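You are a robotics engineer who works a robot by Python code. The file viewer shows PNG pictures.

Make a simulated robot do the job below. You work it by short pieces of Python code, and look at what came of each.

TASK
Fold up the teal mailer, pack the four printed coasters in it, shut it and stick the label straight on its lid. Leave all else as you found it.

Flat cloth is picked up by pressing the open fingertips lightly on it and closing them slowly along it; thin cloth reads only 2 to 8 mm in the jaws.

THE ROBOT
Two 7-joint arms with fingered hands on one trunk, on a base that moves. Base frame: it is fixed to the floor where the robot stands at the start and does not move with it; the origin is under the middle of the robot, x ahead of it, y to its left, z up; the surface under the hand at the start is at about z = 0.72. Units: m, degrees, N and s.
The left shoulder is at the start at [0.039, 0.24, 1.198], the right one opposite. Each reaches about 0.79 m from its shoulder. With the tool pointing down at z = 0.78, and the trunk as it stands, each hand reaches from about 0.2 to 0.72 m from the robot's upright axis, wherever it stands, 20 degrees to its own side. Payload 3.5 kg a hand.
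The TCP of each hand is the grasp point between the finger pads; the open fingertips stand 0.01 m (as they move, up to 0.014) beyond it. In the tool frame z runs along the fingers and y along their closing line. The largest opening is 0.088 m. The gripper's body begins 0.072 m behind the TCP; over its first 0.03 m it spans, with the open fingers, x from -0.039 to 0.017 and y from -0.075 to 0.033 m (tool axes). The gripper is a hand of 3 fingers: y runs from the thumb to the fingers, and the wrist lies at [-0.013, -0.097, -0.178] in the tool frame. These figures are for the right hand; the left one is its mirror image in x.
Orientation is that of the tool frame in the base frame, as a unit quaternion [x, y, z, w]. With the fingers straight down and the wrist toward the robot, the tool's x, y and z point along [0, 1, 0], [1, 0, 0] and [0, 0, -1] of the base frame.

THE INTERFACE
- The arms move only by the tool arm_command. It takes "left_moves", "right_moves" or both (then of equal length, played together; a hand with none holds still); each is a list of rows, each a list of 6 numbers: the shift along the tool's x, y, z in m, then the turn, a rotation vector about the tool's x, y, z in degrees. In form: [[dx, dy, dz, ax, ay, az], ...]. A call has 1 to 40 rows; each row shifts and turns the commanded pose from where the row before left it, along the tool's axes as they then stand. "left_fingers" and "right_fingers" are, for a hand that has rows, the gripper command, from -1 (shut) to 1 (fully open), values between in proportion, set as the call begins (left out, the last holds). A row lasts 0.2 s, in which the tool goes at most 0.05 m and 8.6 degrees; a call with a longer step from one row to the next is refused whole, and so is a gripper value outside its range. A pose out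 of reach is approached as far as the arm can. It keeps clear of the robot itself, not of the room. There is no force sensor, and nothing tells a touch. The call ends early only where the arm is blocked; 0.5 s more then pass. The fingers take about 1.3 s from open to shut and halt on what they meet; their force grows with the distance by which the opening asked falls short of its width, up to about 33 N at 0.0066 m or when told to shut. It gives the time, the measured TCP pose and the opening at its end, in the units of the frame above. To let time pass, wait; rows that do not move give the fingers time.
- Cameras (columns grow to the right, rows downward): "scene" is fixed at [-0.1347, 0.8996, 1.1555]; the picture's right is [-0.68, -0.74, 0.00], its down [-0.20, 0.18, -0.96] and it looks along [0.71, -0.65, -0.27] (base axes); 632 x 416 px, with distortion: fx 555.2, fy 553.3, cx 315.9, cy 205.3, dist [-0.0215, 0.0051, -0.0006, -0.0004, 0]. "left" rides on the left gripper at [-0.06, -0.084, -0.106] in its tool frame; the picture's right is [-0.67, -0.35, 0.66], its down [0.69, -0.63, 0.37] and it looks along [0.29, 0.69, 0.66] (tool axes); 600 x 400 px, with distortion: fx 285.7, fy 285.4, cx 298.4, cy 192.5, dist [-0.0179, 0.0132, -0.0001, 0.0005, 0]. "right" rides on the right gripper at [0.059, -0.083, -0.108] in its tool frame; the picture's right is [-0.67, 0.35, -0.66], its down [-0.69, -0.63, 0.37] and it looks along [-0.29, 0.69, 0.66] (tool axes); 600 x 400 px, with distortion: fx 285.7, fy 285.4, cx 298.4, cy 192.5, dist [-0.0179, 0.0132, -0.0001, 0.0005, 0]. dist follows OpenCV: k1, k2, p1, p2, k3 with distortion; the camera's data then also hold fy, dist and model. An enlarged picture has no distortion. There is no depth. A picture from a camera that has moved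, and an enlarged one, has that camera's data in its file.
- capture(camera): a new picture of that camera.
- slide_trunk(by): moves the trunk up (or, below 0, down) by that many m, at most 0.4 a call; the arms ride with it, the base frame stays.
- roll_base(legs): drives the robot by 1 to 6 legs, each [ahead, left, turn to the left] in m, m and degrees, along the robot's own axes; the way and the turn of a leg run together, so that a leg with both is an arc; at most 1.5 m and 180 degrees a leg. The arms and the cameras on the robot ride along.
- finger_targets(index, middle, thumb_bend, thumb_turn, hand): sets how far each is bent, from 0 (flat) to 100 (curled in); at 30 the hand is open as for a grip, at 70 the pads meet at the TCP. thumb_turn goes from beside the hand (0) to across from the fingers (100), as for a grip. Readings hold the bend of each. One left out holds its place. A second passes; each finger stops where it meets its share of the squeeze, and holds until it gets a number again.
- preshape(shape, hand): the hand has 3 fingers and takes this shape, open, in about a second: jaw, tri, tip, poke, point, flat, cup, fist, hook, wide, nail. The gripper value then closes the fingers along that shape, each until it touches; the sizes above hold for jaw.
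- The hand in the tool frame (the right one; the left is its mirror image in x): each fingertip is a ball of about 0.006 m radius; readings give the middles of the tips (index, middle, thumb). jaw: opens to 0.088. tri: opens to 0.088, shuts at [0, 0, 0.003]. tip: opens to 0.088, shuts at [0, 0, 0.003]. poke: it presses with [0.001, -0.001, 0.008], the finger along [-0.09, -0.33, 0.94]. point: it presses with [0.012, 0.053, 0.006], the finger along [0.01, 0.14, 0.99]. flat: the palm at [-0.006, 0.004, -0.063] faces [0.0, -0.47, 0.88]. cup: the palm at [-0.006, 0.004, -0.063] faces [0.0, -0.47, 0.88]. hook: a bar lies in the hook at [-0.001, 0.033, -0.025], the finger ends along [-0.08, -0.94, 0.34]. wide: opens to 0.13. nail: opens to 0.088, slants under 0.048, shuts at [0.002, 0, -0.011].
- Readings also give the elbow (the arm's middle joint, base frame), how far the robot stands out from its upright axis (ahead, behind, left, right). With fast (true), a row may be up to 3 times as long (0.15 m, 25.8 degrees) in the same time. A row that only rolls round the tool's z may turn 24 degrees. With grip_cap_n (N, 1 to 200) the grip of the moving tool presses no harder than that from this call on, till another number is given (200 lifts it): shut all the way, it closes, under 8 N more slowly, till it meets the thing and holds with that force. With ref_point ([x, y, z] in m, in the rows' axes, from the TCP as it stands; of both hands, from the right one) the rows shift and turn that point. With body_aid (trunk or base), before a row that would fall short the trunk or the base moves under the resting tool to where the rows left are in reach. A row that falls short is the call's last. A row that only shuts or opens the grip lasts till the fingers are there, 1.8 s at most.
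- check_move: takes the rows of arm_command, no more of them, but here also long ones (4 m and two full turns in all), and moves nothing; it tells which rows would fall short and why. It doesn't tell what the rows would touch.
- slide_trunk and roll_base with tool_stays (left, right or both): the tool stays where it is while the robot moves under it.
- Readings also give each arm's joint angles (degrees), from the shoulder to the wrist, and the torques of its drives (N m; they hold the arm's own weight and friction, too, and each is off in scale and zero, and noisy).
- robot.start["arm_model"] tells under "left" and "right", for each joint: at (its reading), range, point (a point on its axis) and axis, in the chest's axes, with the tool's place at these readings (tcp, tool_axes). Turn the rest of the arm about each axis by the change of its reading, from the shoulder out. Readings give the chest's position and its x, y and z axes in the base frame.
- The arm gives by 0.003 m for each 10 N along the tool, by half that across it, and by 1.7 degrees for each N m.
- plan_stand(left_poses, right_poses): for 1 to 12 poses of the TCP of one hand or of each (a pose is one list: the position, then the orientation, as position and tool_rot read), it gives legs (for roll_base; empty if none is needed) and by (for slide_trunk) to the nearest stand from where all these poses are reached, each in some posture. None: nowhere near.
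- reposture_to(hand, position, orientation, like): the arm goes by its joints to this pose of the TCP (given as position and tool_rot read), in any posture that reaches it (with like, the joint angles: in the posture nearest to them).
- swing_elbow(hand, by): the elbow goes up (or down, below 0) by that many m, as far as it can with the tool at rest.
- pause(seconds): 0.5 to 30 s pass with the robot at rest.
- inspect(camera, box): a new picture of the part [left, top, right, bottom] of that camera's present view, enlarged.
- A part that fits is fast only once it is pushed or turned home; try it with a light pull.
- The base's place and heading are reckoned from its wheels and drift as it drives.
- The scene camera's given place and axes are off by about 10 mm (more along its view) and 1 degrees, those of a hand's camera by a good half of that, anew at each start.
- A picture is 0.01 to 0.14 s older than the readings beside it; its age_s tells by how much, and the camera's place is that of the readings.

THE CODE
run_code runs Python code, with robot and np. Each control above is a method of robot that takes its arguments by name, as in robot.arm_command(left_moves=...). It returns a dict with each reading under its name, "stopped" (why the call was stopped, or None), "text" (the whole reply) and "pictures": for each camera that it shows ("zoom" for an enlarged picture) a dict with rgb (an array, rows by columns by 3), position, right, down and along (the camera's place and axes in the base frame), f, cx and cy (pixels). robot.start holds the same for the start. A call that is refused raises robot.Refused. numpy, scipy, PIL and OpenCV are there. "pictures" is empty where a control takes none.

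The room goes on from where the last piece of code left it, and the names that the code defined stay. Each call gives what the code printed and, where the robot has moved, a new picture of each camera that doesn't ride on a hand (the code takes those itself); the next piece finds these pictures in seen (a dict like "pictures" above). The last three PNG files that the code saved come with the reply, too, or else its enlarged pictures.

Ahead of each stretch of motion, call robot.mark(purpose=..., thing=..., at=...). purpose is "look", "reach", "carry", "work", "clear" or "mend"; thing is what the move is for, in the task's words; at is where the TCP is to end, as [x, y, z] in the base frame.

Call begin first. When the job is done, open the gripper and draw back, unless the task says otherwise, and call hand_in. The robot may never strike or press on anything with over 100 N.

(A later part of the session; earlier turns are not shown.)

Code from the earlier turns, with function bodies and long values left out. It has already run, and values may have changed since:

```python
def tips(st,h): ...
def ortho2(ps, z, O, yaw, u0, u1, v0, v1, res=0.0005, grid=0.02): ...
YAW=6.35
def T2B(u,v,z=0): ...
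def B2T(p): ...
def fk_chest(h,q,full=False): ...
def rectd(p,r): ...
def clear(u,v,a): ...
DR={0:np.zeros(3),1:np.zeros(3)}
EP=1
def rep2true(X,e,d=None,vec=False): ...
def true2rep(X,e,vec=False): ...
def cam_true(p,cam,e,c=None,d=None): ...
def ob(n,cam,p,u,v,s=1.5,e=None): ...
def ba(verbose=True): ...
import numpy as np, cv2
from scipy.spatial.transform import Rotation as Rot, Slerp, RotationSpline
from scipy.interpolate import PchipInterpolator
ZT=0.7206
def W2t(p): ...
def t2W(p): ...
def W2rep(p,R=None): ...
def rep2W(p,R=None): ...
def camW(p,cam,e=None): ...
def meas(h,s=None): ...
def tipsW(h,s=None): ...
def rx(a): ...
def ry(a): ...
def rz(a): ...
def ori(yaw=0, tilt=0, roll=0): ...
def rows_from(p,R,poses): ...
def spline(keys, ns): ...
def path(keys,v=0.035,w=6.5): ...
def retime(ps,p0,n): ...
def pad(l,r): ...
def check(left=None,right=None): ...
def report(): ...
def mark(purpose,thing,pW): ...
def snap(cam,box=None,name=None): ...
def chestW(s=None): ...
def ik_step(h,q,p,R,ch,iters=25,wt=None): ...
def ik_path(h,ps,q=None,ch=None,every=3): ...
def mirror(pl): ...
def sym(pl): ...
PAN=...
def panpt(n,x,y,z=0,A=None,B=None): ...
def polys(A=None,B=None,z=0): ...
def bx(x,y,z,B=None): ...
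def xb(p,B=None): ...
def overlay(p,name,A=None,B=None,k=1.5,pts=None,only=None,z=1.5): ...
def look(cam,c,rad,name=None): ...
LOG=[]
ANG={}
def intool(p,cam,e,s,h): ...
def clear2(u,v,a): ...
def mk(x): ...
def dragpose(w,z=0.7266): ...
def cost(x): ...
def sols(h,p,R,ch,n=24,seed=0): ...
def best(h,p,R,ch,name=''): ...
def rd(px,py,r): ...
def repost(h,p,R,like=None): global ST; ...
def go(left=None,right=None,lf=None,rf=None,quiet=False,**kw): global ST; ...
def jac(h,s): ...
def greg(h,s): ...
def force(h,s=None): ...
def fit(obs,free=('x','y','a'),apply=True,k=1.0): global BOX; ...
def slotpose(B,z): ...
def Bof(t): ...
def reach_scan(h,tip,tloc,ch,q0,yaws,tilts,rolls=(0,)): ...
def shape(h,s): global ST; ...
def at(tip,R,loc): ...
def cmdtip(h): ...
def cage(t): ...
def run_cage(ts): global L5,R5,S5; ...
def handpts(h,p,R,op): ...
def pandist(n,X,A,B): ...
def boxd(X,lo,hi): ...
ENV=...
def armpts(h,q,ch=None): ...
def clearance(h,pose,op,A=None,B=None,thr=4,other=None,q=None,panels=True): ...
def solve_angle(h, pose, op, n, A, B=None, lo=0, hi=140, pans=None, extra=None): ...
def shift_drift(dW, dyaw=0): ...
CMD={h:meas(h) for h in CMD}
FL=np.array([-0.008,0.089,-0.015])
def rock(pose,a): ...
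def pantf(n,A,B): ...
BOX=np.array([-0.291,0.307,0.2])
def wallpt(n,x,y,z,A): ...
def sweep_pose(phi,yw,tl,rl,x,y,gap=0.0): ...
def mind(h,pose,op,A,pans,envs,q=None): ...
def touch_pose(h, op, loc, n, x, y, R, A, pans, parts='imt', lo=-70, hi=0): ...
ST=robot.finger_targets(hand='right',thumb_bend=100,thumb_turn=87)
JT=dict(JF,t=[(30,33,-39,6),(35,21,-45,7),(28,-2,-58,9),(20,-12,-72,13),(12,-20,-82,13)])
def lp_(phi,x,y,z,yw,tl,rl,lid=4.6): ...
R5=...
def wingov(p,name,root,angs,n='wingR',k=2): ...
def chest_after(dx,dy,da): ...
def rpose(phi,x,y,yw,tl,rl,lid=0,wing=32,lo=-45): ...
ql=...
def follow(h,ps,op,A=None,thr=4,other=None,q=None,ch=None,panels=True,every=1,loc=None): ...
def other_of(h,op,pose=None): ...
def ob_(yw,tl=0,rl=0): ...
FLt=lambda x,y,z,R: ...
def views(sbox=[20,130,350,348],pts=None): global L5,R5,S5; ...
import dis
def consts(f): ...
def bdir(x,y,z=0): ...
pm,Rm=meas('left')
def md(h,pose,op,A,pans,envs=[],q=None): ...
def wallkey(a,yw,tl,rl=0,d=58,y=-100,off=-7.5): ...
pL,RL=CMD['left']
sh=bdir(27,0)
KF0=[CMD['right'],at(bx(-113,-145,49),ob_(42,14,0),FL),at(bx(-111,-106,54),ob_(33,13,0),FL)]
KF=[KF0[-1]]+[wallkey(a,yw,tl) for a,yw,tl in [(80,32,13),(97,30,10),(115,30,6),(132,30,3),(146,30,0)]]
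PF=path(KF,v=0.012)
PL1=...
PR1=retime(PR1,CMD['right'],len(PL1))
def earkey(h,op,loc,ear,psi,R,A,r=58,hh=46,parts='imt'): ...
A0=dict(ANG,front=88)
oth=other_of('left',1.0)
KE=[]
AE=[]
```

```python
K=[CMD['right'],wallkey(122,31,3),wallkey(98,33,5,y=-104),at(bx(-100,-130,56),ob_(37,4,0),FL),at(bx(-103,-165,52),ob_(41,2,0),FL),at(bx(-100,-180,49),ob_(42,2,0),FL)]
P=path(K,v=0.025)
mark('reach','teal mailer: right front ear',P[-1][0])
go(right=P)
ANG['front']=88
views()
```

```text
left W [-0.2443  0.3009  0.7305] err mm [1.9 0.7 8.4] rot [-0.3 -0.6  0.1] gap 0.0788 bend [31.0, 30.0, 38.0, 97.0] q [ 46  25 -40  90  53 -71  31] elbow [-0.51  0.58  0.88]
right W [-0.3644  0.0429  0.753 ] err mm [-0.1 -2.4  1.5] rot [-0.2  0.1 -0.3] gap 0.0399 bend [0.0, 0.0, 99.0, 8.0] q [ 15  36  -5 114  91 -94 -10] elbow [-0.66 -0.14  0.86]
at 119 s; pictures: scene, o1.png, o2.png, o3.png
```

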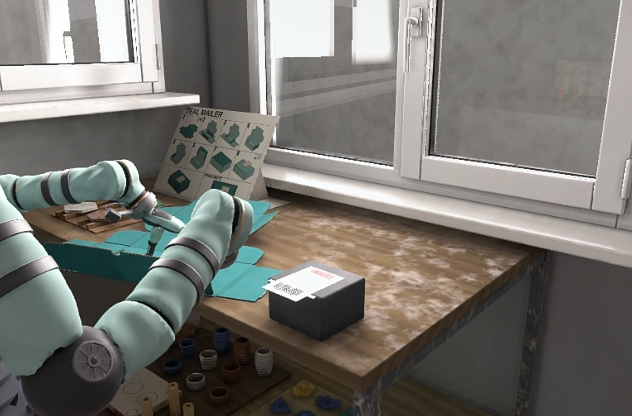

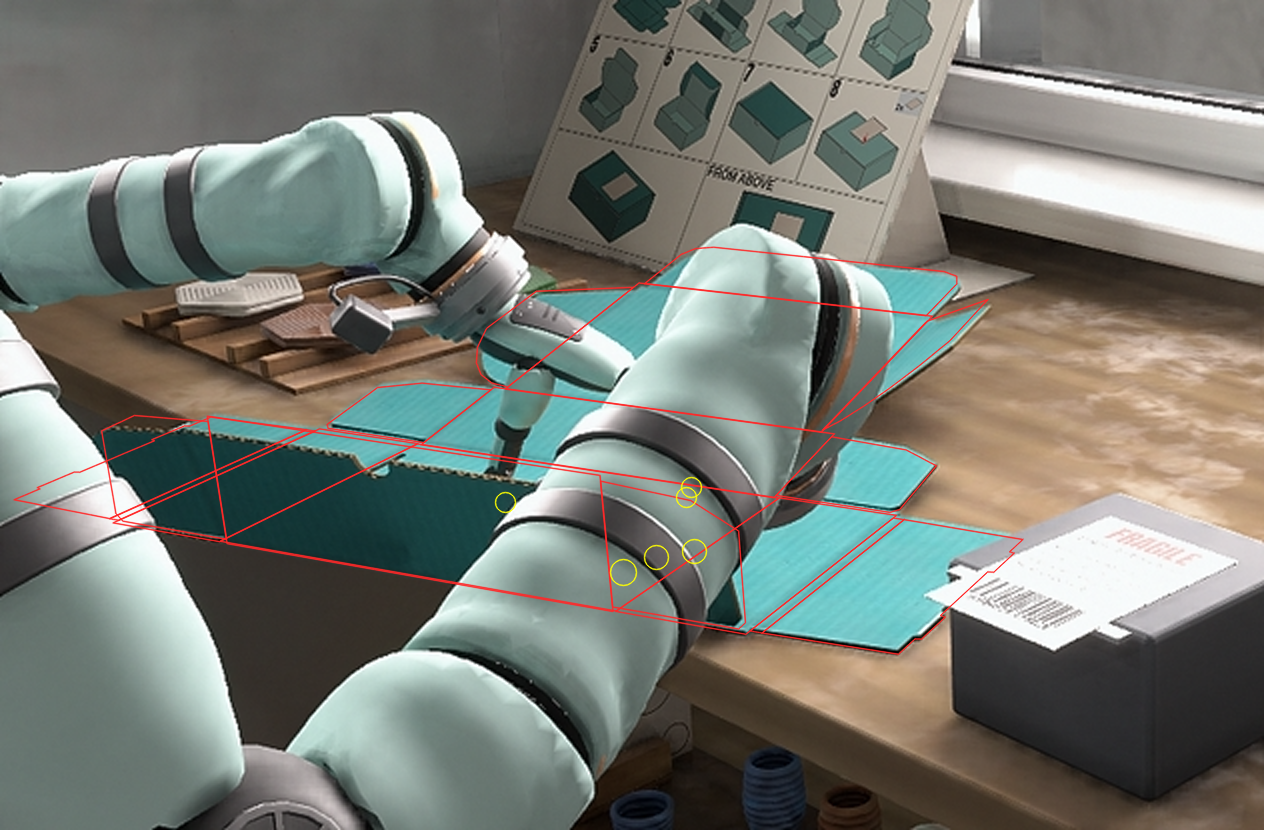

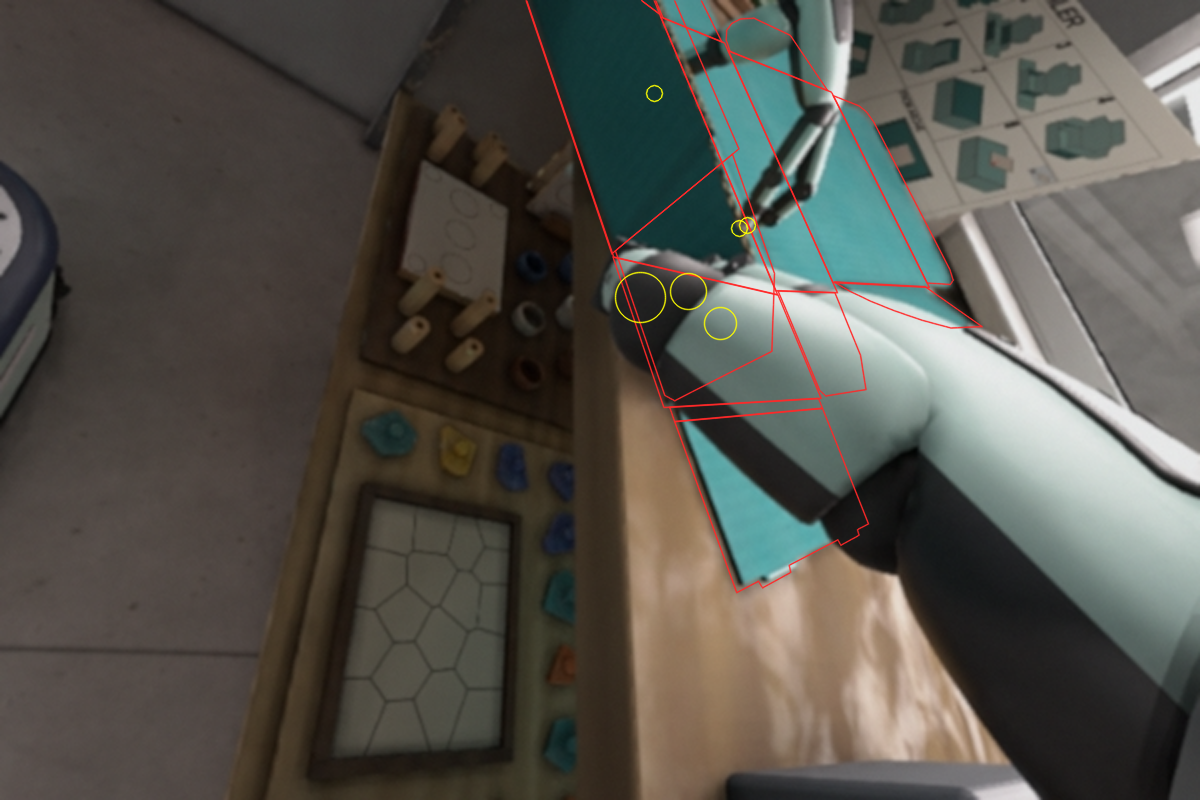

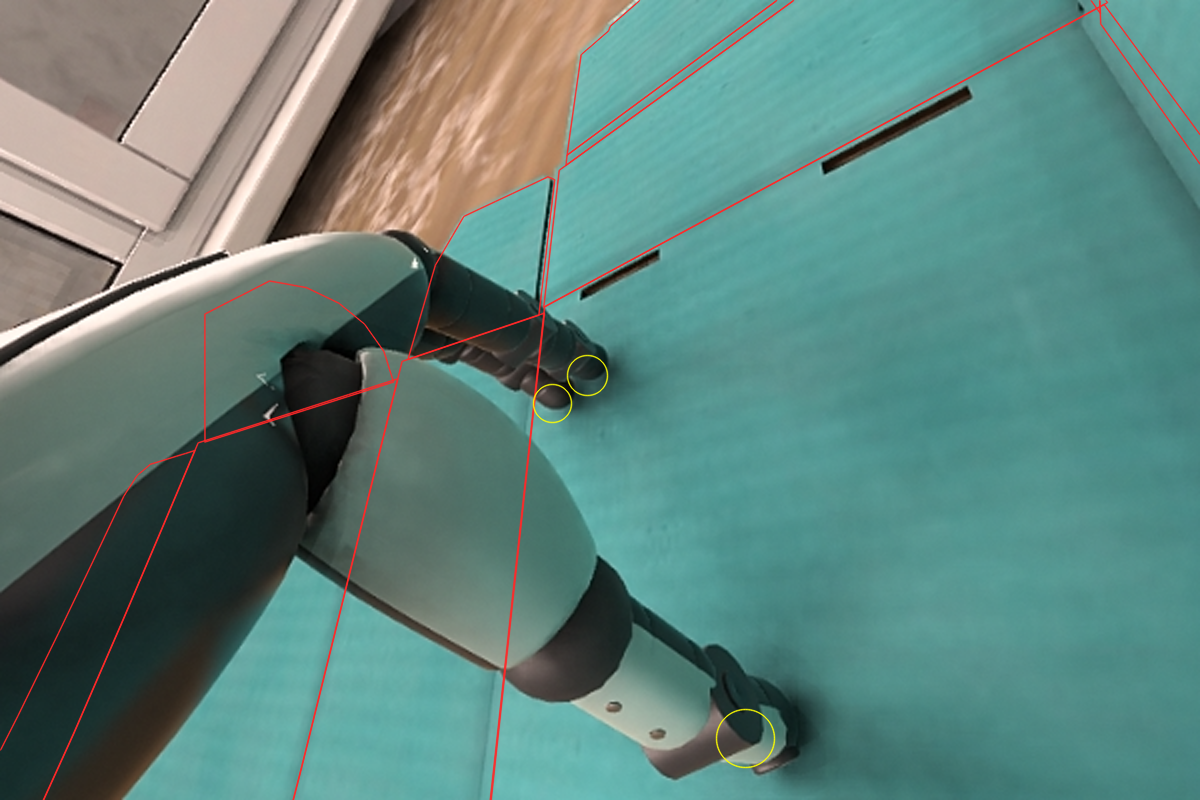

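```python
for a in (78,82):
    Z=snap('scene',[50,220,170,290]); overlay(Z,'o%d.png'%(1 if a==78 else 2),A=dict(ANG,front=a),k=2)
overlay(R5,'o3.png',A=dict(ANG,front=80),k=2)
print([ (l.get('time'), ) for l in LOG[-8:]])
```

```text
[(78.2,), (90.7,), (92.7,), (98.2,), (102.1,), (111.5,), (113.9,), (117.2,)]
at 122 s; pictures: o1.png, o2.png, o3.png
```

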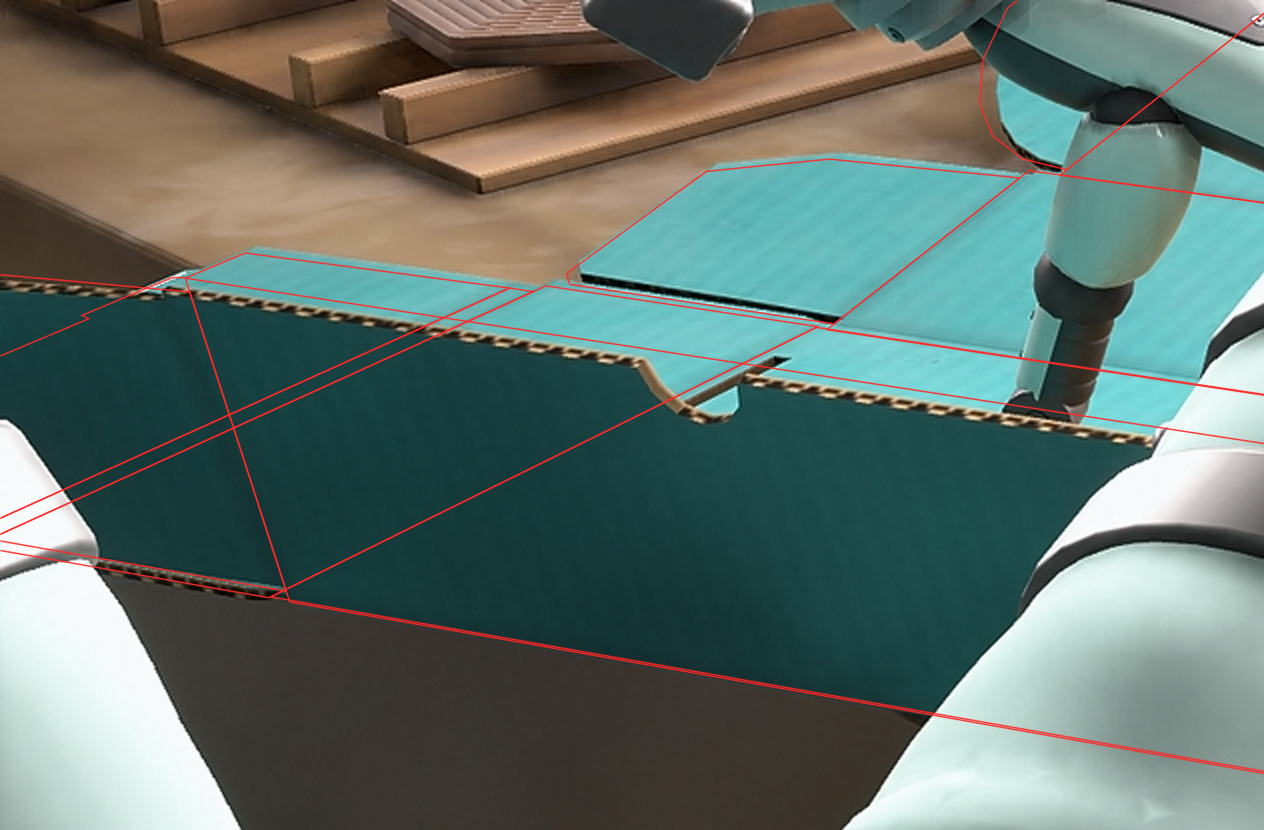

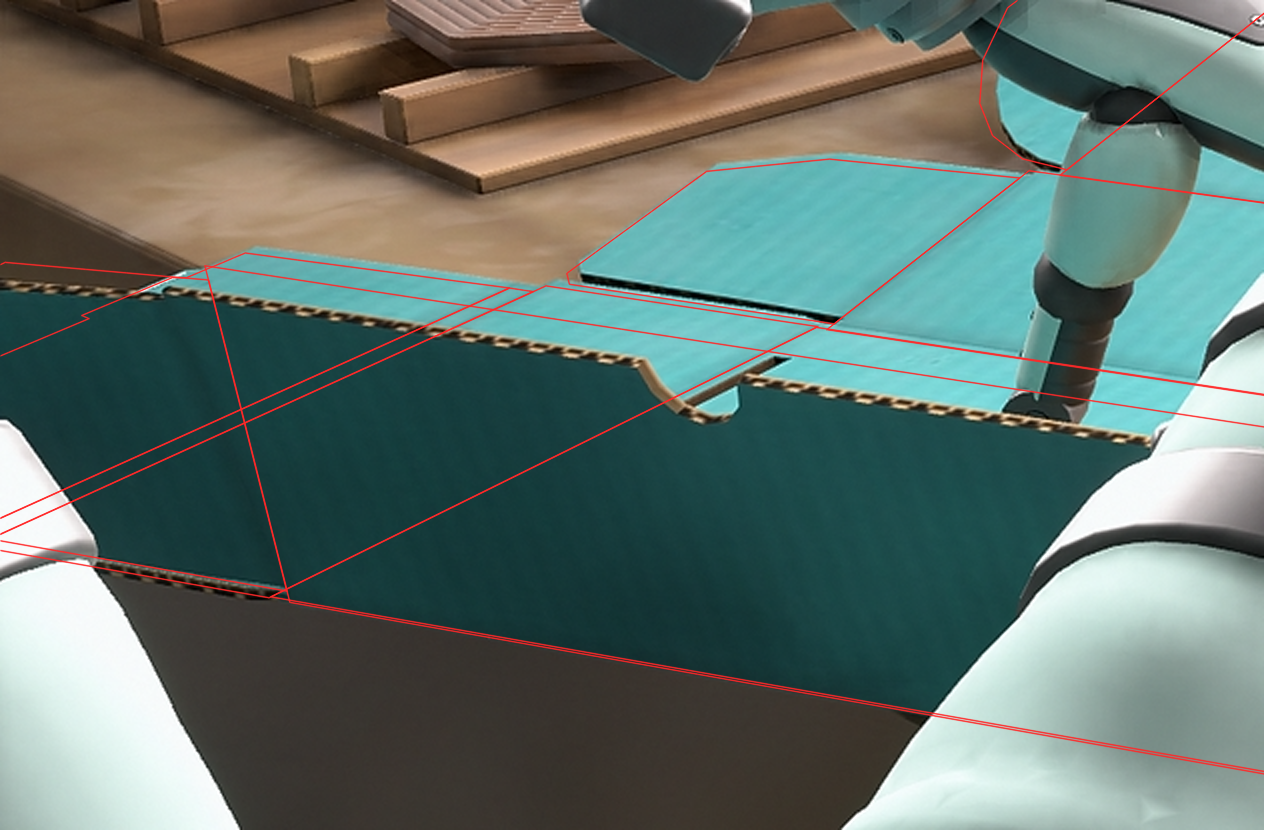

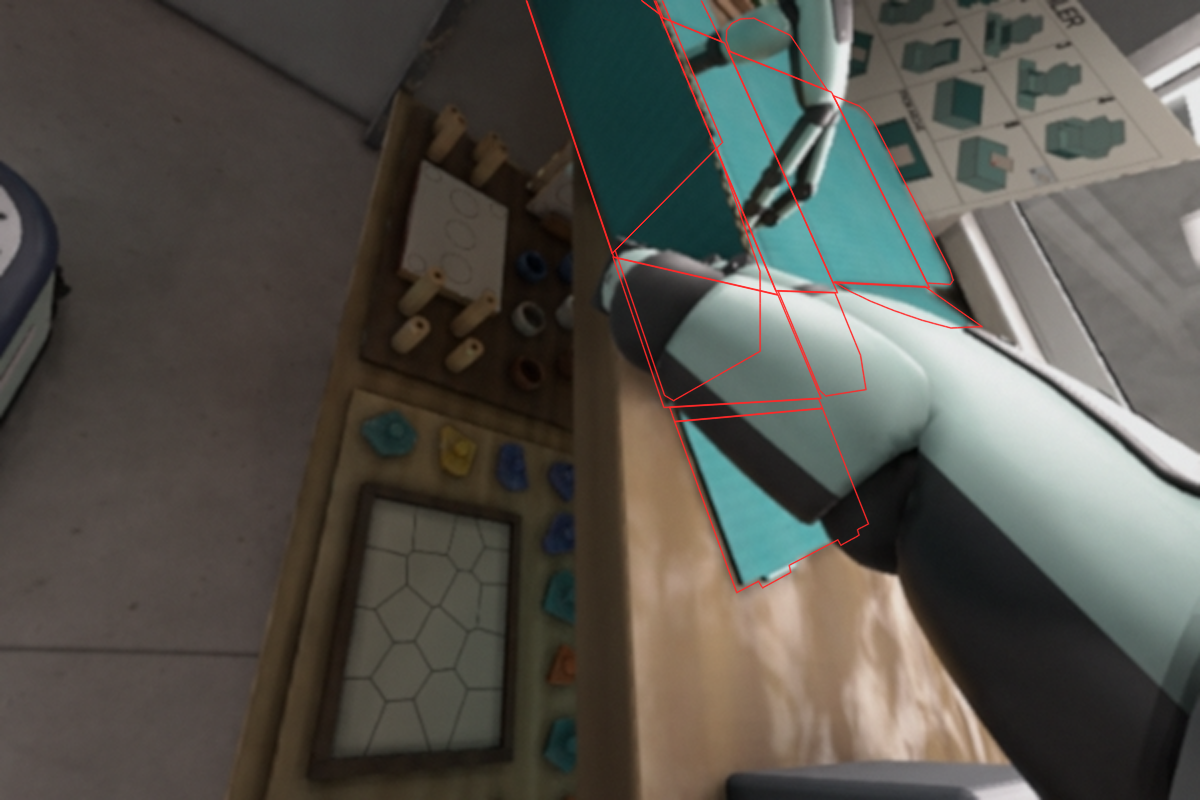

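```python
ANG['front']=77
KE=[];AE=[]
for psi,fr,yw,tl,rl,r,hh in [(8,78,42,2,0,60,48),(35,82,44,-4,3,60,47),(70,81,47,-10,8,60,44),(105,76,50,-15,14,62,41),(130,73,52,-18,18,62,39),(150,71,53,-20,20,62,38)]:
    A0=dict(ANG,front=fr)
    p,m=earkey('right',JT,FL,'earFR',psi,ob_(yw,tl,rl),A0,r=r,hh=hh); KE.append(p); AE.append(dict(A0,earFR=psi))
qq=follow('right',KE,JT,A=AE,other=oth,loc=FL,thr=9)
P=path([CMD['right']]+KE,v=0.018); print(len(P))
check(right=P)
mark('work','teal mailer: fold its right front ear in',P[-1][0])
go(right=P)
ANG['earFR']=145
print(force('right'))
views([60,150,320,321])
```

```text
0 [ -88 -180   49] [ 17  35  -6 111  90 -94 -10]  m0-earFR:-1
1 [ -58 -173   52] [  29   36  -13  104   94 -101   -2]  m0-earFR:-0
2 [ -33 -147   53] [  40   35  -21   95  100 -108    5]  i0-earFR:-1 m0-earFR:-0
3 [ -28 -118   57] [  49   33  -27   88  108 -115   11]  i0-earFR:-0 m0-earFR:7
4 [-35 -93  56] [  53   32  -31   85  114 -119   14]  i0-earFR:-0
5 [-49 -75  52] [  53   31  -34   86  116 -120   18]  i0-earFR:-1
12
every row is in reach
right fingertips at the last pose, as now bent (base frame): [[0.79, 0.468, 0.786], [0.793, 0.452, 0.773], [0.754, 0.483, 0.824]]
left W [-0.2444  0.301   0.7306] err mm [1.9 0.8 8.5] rot [-0.2 -0.7  0.2] gap 0.0773 bend [31.0, 30.0, 38.0, 97.0] q [ 46  25 -40  90  53 -72  31] elbow [-0.51  0.58  0.88]
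right W [-0.3323  0.1521  0.7918] err mm [ 0.4 -0.1  0.8] rot [-0.5 -0.2 -0.1] gap 0.0401 bend [0.0, 0.0, 99.0, 8.0] q [  53   32  -34   87  116 -120   18] elbow [-0.48 -0.08  0.93]
(array([ 0.4, -1.2,  2.8]), array([ 0.14,  0.89,  0.03, -0.72,  0.2 ,  0.17, -0.01]))
at 129 s; pictures: scene, o1.png, o2.png, o3.png
```

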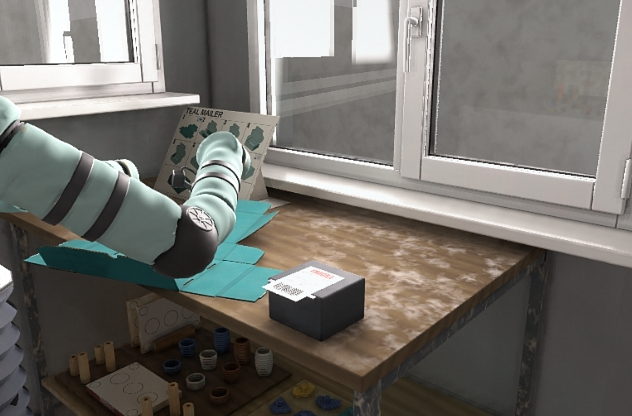

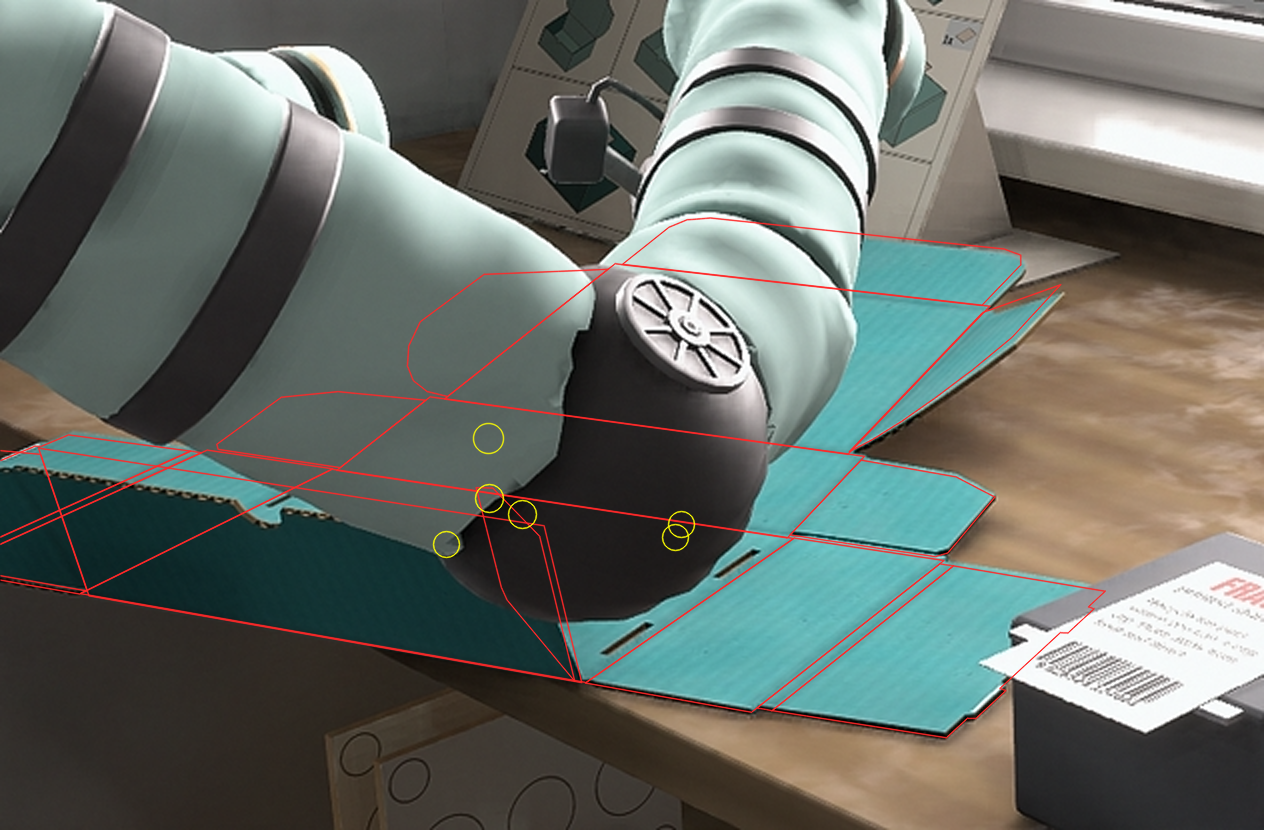

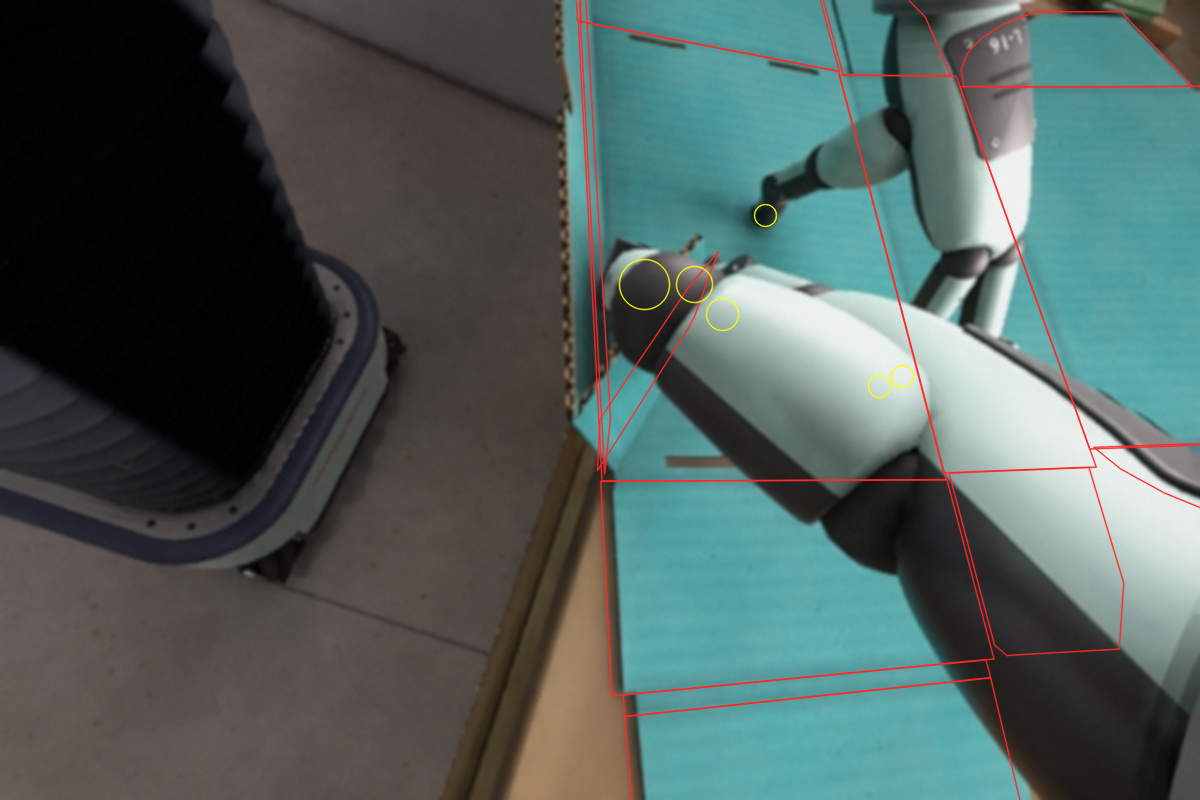

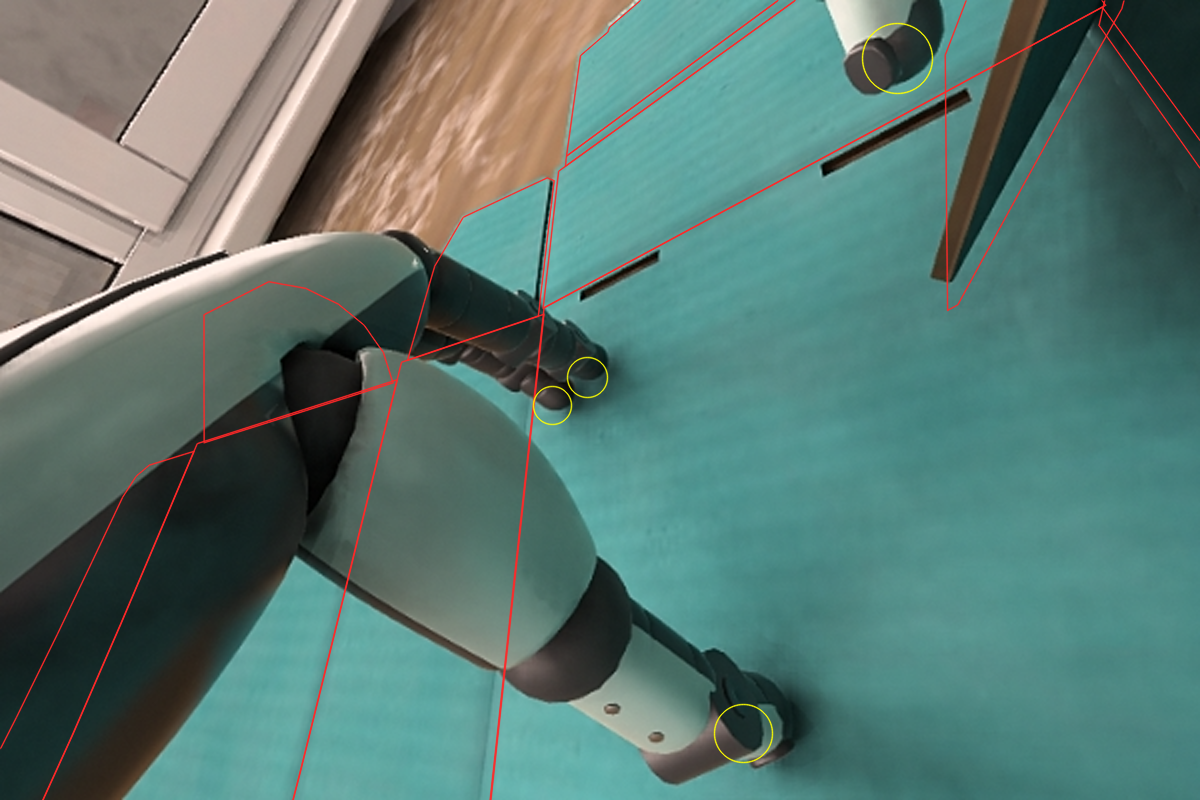

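```python
BOX0=BOX.copy()
BT=np.array([-0.225,0.365,-60.])
BOX[:]=BT
A1=dict(ANG,front=77,earFR=78,wingR=25,back=10.6)
def holdpose(x,y,yw,rl,op,h='left',tl=0):
    R=ob_(yw,tl,rl); p=bx(x,y,10)
    H=handpts(h,p,R,op); zz={k:(H[k][0][:,2]-H[k][1]).min() for k in 'tim'}
    p=p+[0,0,ZT+0.003-min(zz.values())]
    return (p,R),(zz['t']-min(zz['i'],zz['m']))*1000
res=[]
for op in (1.0,0.4,-0.9):
  for yw in (0,20,40,60,80,95):
    for rl in (-45,-30,-15,0,15,30):
      for x in range(-60,1,6):
        pose,dz=holdpose(x,10,yw,rl,op)
        c=min(mind('left',pose,op,A1,['front','earFR','earFL'],[]))
        if c<2: continue
        H=handpts('left',*pose,op); X=np.concatenate([v[0] for v in H.values()]); r=np.concatenate([v[1] for v in H.values()])
        a=100
        while a<150 and min((pandist(n,X,dict(A1,back=a+2),BOX)-r).min() for n in ('back','lid','tuck','wingL','wingR'))>0: a+=2
        res.append((op,yw,rl,x,round(c),a,round(dz))); break
BOX[:]=BOX0
for op in (1.0,0.4,-0.9):
    print(sorted([r for r in res if r[0]==op],key=lambda r:-r[5])[:10])
```

```text
[(1.0, 40, -30, -30, 6, 136, 6), (1.0, 60, -30, -42, 2, 134, 6), (1.0, 20, -30, -24, 4, 132, 6), (1.0, 40, -15, -30, 6, 130, 4), (1.0, 60, -15, -42, 8, 130, 4), (1.0, 20, -15, -24, 4, 128, 4), (1.0, 80, -30, -36, 3, 128, 6), (1.0, 0, -30, -18, 7, 126, 6), (1.0, 20, 0, -24, 3, 126, 2), (1.0, 80, -15, -60, 6, 126, 4)]
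[(0.4, 40, -30, -42, 2, 138, 6), (0.4, 20, -30, -36, 4, 136, 6), (0.4, 60, -30, -42, 2, 134, 6), (0.4, 20, -15, -36, 4, 132, 4), (0.4, 40, -15, -42, 4, 132, 4), (0.4, 60, -15, -54, 2, 132, 4), (0.4, 0, -30, -30, 8, 130, 6), (0.4, 0, -15, -30, 7, 128, 4), (0.4, 20, 0, -36, 3, 128, 1), (0.4, 80, -30, -36, 3, 128, 6)]
[(-0.9, 20, -30, -48, 3, 138, 5), (-0.9, 40, -30, -42, 4, 138, 5), (-0.9, 0, -30, -54, 4, 134, 5), (-0.9, 20, -15, -54, 3, 134, 2), (-0.9, 40, -15, -54, 4, 134, 2), (-0.9, 60, -30, -42, 2, 134, 5), (-0.9, 0, -15, -54, 5, 132, 2), (-0.9, 0, 30, -48, 8, 132, 3), (-0.9, 60, -15, -60, 2, 132, 2), (-0.9, 0, 0, -54, 4, 130, 0)]
at 129 s; pictures: none, as the robot has not moved
```

```python
def panpts(A,B,step=8):
    out={}
    for n,(par,o,ax,poly) in PAN.items():
        P=[]
        for a,b in zip(poly,poly[1:]+poly[:1]):
            m=max(2,int(np.hypot(a[0]-b[0],a[1]-b[1])/step))
            for t in np.linspace(0,1,m): P.append((a[0]+(b[0]-a[0])*t,a[1]+(b[1]-a[1])*t))
        o0=panpt(n,0,0,0,A,B); ex=panpt(n,1,0,0,A,B)-o0; ey=panpt(n,0,1,0,A,B)-o0
        P=np.array(P); out[n]=o0+P[:,:1]*ex+P[:,1:]*ey
    return out
def envclear(A,B):
    pp=panpts(A,B); s=[]
    for e in ('disp','label','rack','card','sill'):
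        lo,hi=map(np.array,ENV[e]); d,n=min((np.linalg.norm(np.maximum(0,np.maximum(lo-X,X-hi)),axis=1).min(),n) for n,X in pp.items())
        if d<0.06: s.append('%s-%s:%.0f'%(e,n,d*1000))
    X=np.concatenate(list(pp.values()))
    return ' '.join(s)+' minX %.3f'%X[:,0].min()
KB=np.array([[BOX0[0],BOX0[1],BOX0[2]],[-0.288,0.300,8],[-0.287,0.291,-5],[-0.275,0.297,-20],[-0.255,0.322,-36],[-0.237,0.348,-50],[-0.228,0.362,-60]])
for B in KB: print(B,envclear(A1,B))
f_=PchipInterpolator(-KB[:,2],KB)
for a in np.arange(-15,60,8): print(np.round(f_(a),3),envclear(A1,f_(a)))
print(ST['stands out'],ST['robot x, y, heading'])
Z=snap('right'); overlay(Z,'o1.png',k=2)
```

```text
[-0.28724751  0.32406858 20.82506557] disp-inR:59 rack-wingL:29 card-tuck:10 minX -0.453
[-0.288  0.3    8.   ] disp-inR:38 rack-inL:31 card-tuck:9 minX -0.406
[-0.287  0.291 -5.   ] disp-inR:27 rack-inL:49 minX -0.393
[ -0.275   0.297 -20.   ] disp-inR:36 rack-inL:33 minX -0.438
[ -0.255   0.322 -36.   ] disp-wingR:55 rack-inL:26 minX -0.476
[ -0.237   0.348 -50.   ] disp-wingR:48 rack-inL:33 card-inL:49 minX -0.494
[ -0.228   0.362 -60.   ] disp-tuck:34 rack-inL:50 card-inL:25 minX -0.502
[-0.288  0.311 15.   ] disp-inR:45 rack-inL:37 card-tuck:13 minX -0.430
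[-0.288  0.299  7.   ] disp-inR:38 rack-inL:33 card-tuck:11 minX -0.403
[-0.287  0.292 -1.   ] disp-inR:31 rack-inL:44 card-tuck:52 minX -0.385
[-0.285  0.292 -9.   ] disp-inR:26 rack-inL:46 card-wingL:59 minX -0.401
[ -0.278   0.295 -17.   ] disp-inR:29 rack-inL:36 minX -0.428
[ -0.269   0.302 -25.   ] disp-inR:54 rack-inL:31 minX -0.452
[ -0.259   0.317 -33.   ] rack-inL:27 minX -0.470
[ -0.248   0.331 -41.   ] disp-wingR:45 rack-inL:27 minX -0.484
[ -0.238   0.346 -49.   ] disp-wingR:48 rack-inL:31 card-inL:52 minX -0.493
[ -0.23    0.358 -57.   ] disp-tuck:48 rack-inL:44 card-inL:30 minX -0.500
[0.603, 0.236, 0.391, 0.42] [0.7629, 0.9401, -83.2]
at 131 s; pictures: o1.png
```

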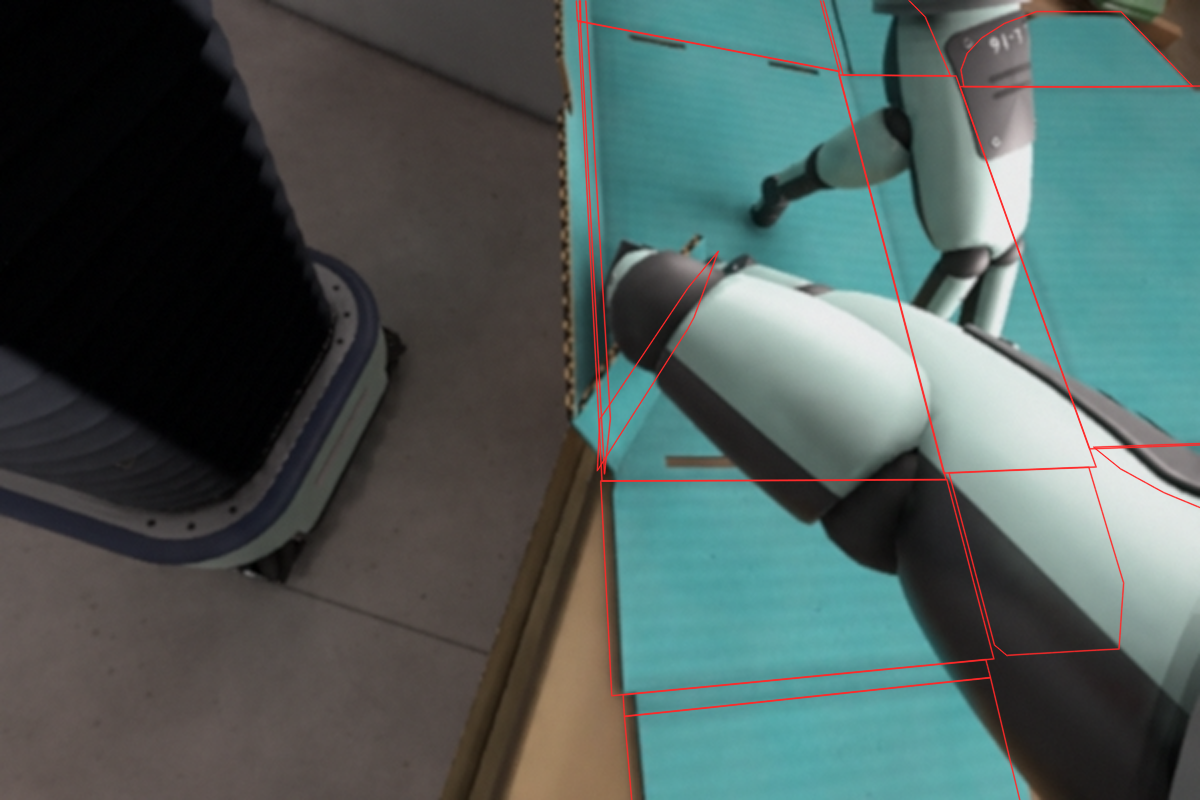

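```python
KB[1]=[-0.297,0.301,8]; KB[2]=[-0.293,0.292,-5]; KB[3]=[-0.277,0.296,-20]
def withB(B,f):
    old=BOX.copy(); BOX[:]=B
    try: return f()
    finally: BOX[:]=old
def pinchF(y=55,s=47,fr=77,back=0):
    return (panpt('front',-79.5-s-back,y,0,dict(ANG,front=fr)),ob_(0,90-fr,0))
# right: off the ear and to the waiting place
RW=at(np.array([-0.405,0.045,0.815]),ori(28,22,0),FL)
KR=[CMD['right'],KE[4],KE[3],at(bx(-22,-150,62),ob_(45,-8,8),FL),at(bx(-50,-200,85),ob_(30,6,3),FL),RW]
PR=path(KR,v=0.03)
qq=follow('right',PR,JT,A=dict(A1,earFR=90),other=oth,loc=FL,thr=9,every=2)
pL,RL=CMD['left']
KL=[(pL,RL),(pL+[0,0,0.035],RL),(bx(-15,0,85),ob_(-42,4,0)),(bx(-80,42,103),ob_(-10,11,0)),pinchF(back=48),pinchF()]
PL=path(KL,v=0.03)
ql=follow('left',PL,0.1,A=A1,other=other_of('right',JT,RW),thr=12,every=2)
KT=[withB(B,pinchF) for B in KB]
PT=path(KT,v=0.02,w=4)
print(len(PR),len(PL),len(PT))
ql2=follow('left',PT,-0.9,q=ql,panels=False,every=4)
```

```text
Traceback (most recent call last):
  File "code85", line 12, in <module>
    qq=follow('right',PR,JT,A=dict(A1,earFR=90),other=oth,loc=FL,thr=9,every=2)
AttributeError: 'tuple' object has no attribute 'inv'
at 131 s; pictures: none, as the robot has not moved
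```

```python
import types
def gl(c):
    s={i.argval for i in dis.get_instructions(c) if i.opname in('LOAD_GLOBAL','STORE_GLOBAL')}
    for k_ in c.co_consts:
        if hasattr(k_,'co_code'): s|=gl(k_)
    return s
G_=globals(); use={}
for n_,v_ in list(G_.items()):
    if isinstance(v_,types.FunctionType) and v_.__globals__ is G_:
        for g_ in gl(v_.__code__):
            if g_ in G_ and not callable(G_[g_]): use.setdefault(g_,[]).append(n_)
for g_,l_ in use.items():
    if g_!='np': print(g_,type(G_[g_]).__name__,l_[:9])
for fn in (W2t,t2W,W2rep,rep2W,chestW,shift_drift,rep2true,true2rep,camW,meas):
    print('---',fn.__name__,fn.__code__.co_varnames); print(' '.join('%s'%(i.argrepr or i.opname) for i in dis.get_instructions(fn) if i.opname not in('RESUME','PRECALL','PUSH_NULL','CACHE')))
```

```text
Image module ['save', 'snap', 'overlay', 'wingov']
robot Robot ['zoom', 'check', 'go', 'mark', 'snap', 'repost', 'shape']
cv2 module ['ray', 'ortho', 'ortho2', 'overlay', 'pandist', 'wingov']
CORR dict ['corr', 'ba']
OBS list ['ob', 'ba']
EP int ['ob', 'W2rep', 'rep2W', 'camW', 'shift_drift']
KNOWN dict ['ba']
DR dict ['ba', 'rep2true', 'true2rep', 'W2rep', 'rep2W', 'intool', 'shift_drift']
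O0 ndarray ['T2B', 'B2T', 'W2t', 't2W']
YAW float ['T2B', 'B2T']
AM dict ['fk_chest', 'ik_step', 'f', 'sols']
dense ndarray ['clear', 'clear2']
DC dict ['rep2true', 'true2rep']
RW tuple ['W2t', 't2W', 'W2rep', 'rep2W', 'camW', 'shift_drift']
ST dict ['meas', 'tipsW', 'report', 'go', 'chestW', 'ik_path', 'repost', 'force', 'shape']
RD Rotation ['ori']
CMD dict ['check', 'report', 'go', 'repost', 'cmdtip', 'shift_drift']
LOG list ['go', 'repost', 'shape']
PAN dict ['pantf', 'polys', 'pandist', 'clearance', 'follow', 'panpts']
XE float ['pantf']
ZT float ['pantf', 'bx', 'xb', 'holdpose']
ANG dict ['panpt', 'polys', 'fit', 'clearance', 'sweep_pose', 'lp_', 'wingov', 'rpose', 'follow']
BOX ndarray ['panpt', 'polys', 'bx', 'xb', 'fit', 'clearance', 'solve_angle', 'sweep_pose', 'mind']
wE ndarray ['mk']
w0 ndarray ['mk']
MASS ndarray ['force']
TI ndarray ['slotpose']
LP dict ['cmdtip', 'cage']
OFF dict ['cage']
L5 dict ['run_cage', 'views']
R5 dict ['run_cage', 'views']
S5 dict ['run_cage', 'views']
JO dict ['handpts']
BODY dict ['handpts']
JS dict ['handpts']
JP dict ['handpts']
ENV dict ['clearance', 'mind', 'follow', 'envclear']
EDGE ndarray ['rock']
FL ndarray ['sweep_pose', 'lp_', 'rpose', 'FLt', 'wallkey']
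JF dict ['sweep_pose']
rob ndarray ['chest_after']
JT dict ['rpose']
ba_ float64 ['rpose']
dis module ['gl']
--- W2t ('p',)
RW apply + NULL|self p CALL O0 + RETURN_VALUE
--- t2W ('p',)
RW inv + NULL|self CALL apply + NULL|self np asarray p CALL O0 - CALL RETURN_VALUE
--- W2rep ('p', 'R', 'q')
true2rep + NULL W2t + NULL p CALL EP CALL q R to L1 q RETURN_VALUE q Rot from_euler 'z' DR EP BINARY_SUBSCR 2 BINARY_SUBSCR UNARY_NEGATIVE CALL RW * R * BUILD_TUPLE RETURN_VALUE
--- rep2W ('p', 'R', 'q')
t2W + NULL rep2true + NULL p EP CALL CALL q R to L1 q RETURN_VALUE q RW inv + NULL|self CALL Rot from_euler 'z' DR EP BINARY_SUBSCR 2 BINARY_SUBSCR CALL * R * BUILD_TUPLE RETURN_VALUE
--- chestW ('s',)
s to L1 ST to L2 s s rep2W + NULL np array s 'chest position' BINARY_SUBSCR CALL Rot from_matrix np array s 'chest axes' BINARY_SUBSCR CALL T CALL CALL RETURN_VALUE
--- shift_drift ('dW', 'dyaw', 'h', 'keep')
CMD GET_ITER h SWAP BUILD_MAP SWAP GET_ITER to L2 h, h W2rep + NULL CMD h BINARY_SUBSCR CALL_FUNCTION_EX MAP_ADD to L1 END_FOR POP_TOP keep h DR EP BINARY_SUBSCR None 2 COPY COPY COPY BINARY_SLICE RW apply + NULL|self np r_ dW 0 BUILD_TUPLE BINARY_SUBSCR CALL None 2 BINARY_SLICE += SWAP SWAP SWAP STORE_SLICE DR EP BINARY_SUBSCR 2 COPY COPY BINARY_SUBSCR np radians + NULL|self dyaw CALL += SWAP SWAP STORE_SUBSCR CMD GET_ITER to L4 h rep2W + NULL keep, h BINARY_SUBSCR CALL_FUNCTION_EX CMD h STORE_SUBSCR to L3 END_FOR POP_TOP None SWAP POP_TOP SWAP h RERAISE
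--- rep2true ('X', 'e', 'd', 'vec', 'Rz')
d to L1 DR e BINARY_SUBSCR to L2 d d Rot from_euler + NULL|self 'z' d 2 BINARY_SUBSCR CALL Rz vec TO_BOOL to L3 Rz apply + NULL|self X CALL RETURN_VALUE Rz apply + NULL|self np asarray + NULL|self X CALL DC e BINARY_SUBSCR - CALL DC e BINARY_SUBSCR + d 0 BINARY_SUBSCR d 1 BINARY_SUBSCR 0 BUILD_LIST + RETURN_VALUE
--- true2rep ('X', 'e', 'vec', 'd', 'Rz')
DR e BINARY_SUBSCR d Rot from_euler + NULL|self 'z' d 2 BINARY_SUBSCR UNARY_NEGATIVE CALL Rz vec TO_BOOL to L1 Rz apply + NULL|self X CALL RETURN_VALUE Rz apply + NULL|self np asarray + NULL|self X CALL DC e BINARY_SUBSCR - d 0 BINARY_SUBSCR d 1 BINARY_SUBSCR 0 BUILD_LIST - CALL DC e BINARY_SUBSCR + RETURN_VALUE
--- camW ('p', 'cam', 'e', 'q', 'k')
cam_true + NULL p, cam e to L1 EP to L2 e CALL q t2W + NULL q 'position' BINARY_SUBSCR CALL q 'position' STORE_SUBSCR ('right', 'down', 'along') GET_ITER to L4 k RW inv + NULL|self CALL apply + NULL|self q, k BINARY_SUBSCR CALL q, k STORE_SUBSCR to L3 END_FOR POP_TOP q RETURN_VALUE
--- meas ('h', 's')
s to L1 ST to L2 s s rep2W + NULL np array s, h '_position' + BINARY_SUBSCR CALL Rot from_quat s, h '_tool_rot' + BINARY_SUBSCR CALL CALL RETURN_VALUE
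at 131 s; pictures: none, as the robot has not moved
```

```python
WAITR=RW
l_=[l for l in LOG if l.get('time')==102.1][0]
RW=Rot.from_euler('z',DR[EP][2])*Rot.from_quat(l_['left_tool_rot'])*Rm.inv()
print(RW.as_rotvec(degrees=True),YAW, meas('left',l_)[0]-pm)
RW=Rot.from_euler('z',RW.as_rotvec()[2])
report()
RESERVED=set(use)
qq=follow('right',PR,JT,A=dict(A1,earFR=90),other=oth,loc=FL,thr=9,every=2)
pL,RL=CMD['left']
KL=[(pL,RL),(pL+[0,0,0.035],RL),(bx(-15,0,85),ob_(-42,4,0)),(bx(-80,42,103),ob_(-10,11,0)),pinchF(back=48),pinchF()]
PL=path(KL,v=0.03)
ql=follow('left',PL,0.1,A=A1,other=other_of('right',JT,WAITR),thr=12,every=2)
KT=[withB(B,pinchF) for B in KB]
PT=path(KT,v=0.02,w=4)
print(len(PR),len(PL),len(PT))
ql2=follow('left',PT,-0.9,q=ql,panels=False,every=4)
```

```text
[  0.     0.   -83.65] 6.35 [0. 0. 0.]
left W [-0.2444  0.301   0.7306] err mm [1.9 0.8 8.5] rot [-0.2 -0.7  0.2] gap 0.0773 bend [31.0, 30.0, 38.0, 97.0] q [ 46  25 -40  90  53 -72  31] elbow [-0.51  0.58  0.88]
right W [-0.3323  0.1521  0.7918] err mm [ 0.4 -0.1  0.8] rot [-0.5 -0.2 -0.1] gap 0.0401 bend [0.0, 0.0, 99.0, 8.0] q [  53   32  -34   87  116 -120   18] elbow [-0.48 -0.08  0.93]
0 [-35 -93  56] [  53   32  -31   85  114 -119   15]  m9-earFR:1
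2 [ -24 -135   58] [  45   34  -23   91  103 -111    7]  i0-earFR:3 m0-earFR:8
4 [ -24 -164   68] [  36   35  -16   99   96 -103    4]  
6 [ -39 -189   80] [ 25  35  -8 108  89 -94   2]  
8 [ -64 -209   89] [ 14  33  -2 116  82 -87   1]  
10 [-110 -219   94] [  0  28   4 127  75 -78  -2]  
12 [-173 -221   95] [-17  20   8 136  70 -67 -12]  
13 [-209 -219   94] [-27  16   9 139  69 -60 -20]  
0 [ 30 -37  19] [ 46  25 -40  90  55 -73  32]  t0-base:8 t-table:11 i0-base:8 i-table:11 m0-base:8 m-table:11
2 [ 21 -29  55] [ 46  27 -38  99  56 -82  42]  
4 [-15   0  85] [  40   26  -37  116   48 -100   67]  
6 [-39  16  95] [  35   22  -38  123   41 -114   81]  
8 [-59  29 101] [  30   16  -39  128   33 -126   92]  
10 [-80  42 103] [  25   10  -42  130   24 -135  100]  
12 [-101   55   94] [  20    6  -47  129   14 -140  108]  
14 [-90  55  47] [  21   13  -50  123   13 -131  112]  
14 15 23
0 [-92  55  47] [  21   15  -51  124   14 -129  111]  
4 [-91  56  47] [  25   26  -54  129   19 -118  105]  
8 [-66  63  47] [ 32  40 -55 130  24 -99  96]  
12 [-19  75  47] [ 40  55 -57 125  29 -67  79]  
16 [40 97 47] [ 53  67 -67 112  41 -32  51]  
20 [ 89 110  47] [  96   62 -125   94   64   14   21]  
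22 [109 112  47] [ 102   55 -138   85   49   31   31]
at 131 s; pictures: none, as the robot has not moved
```

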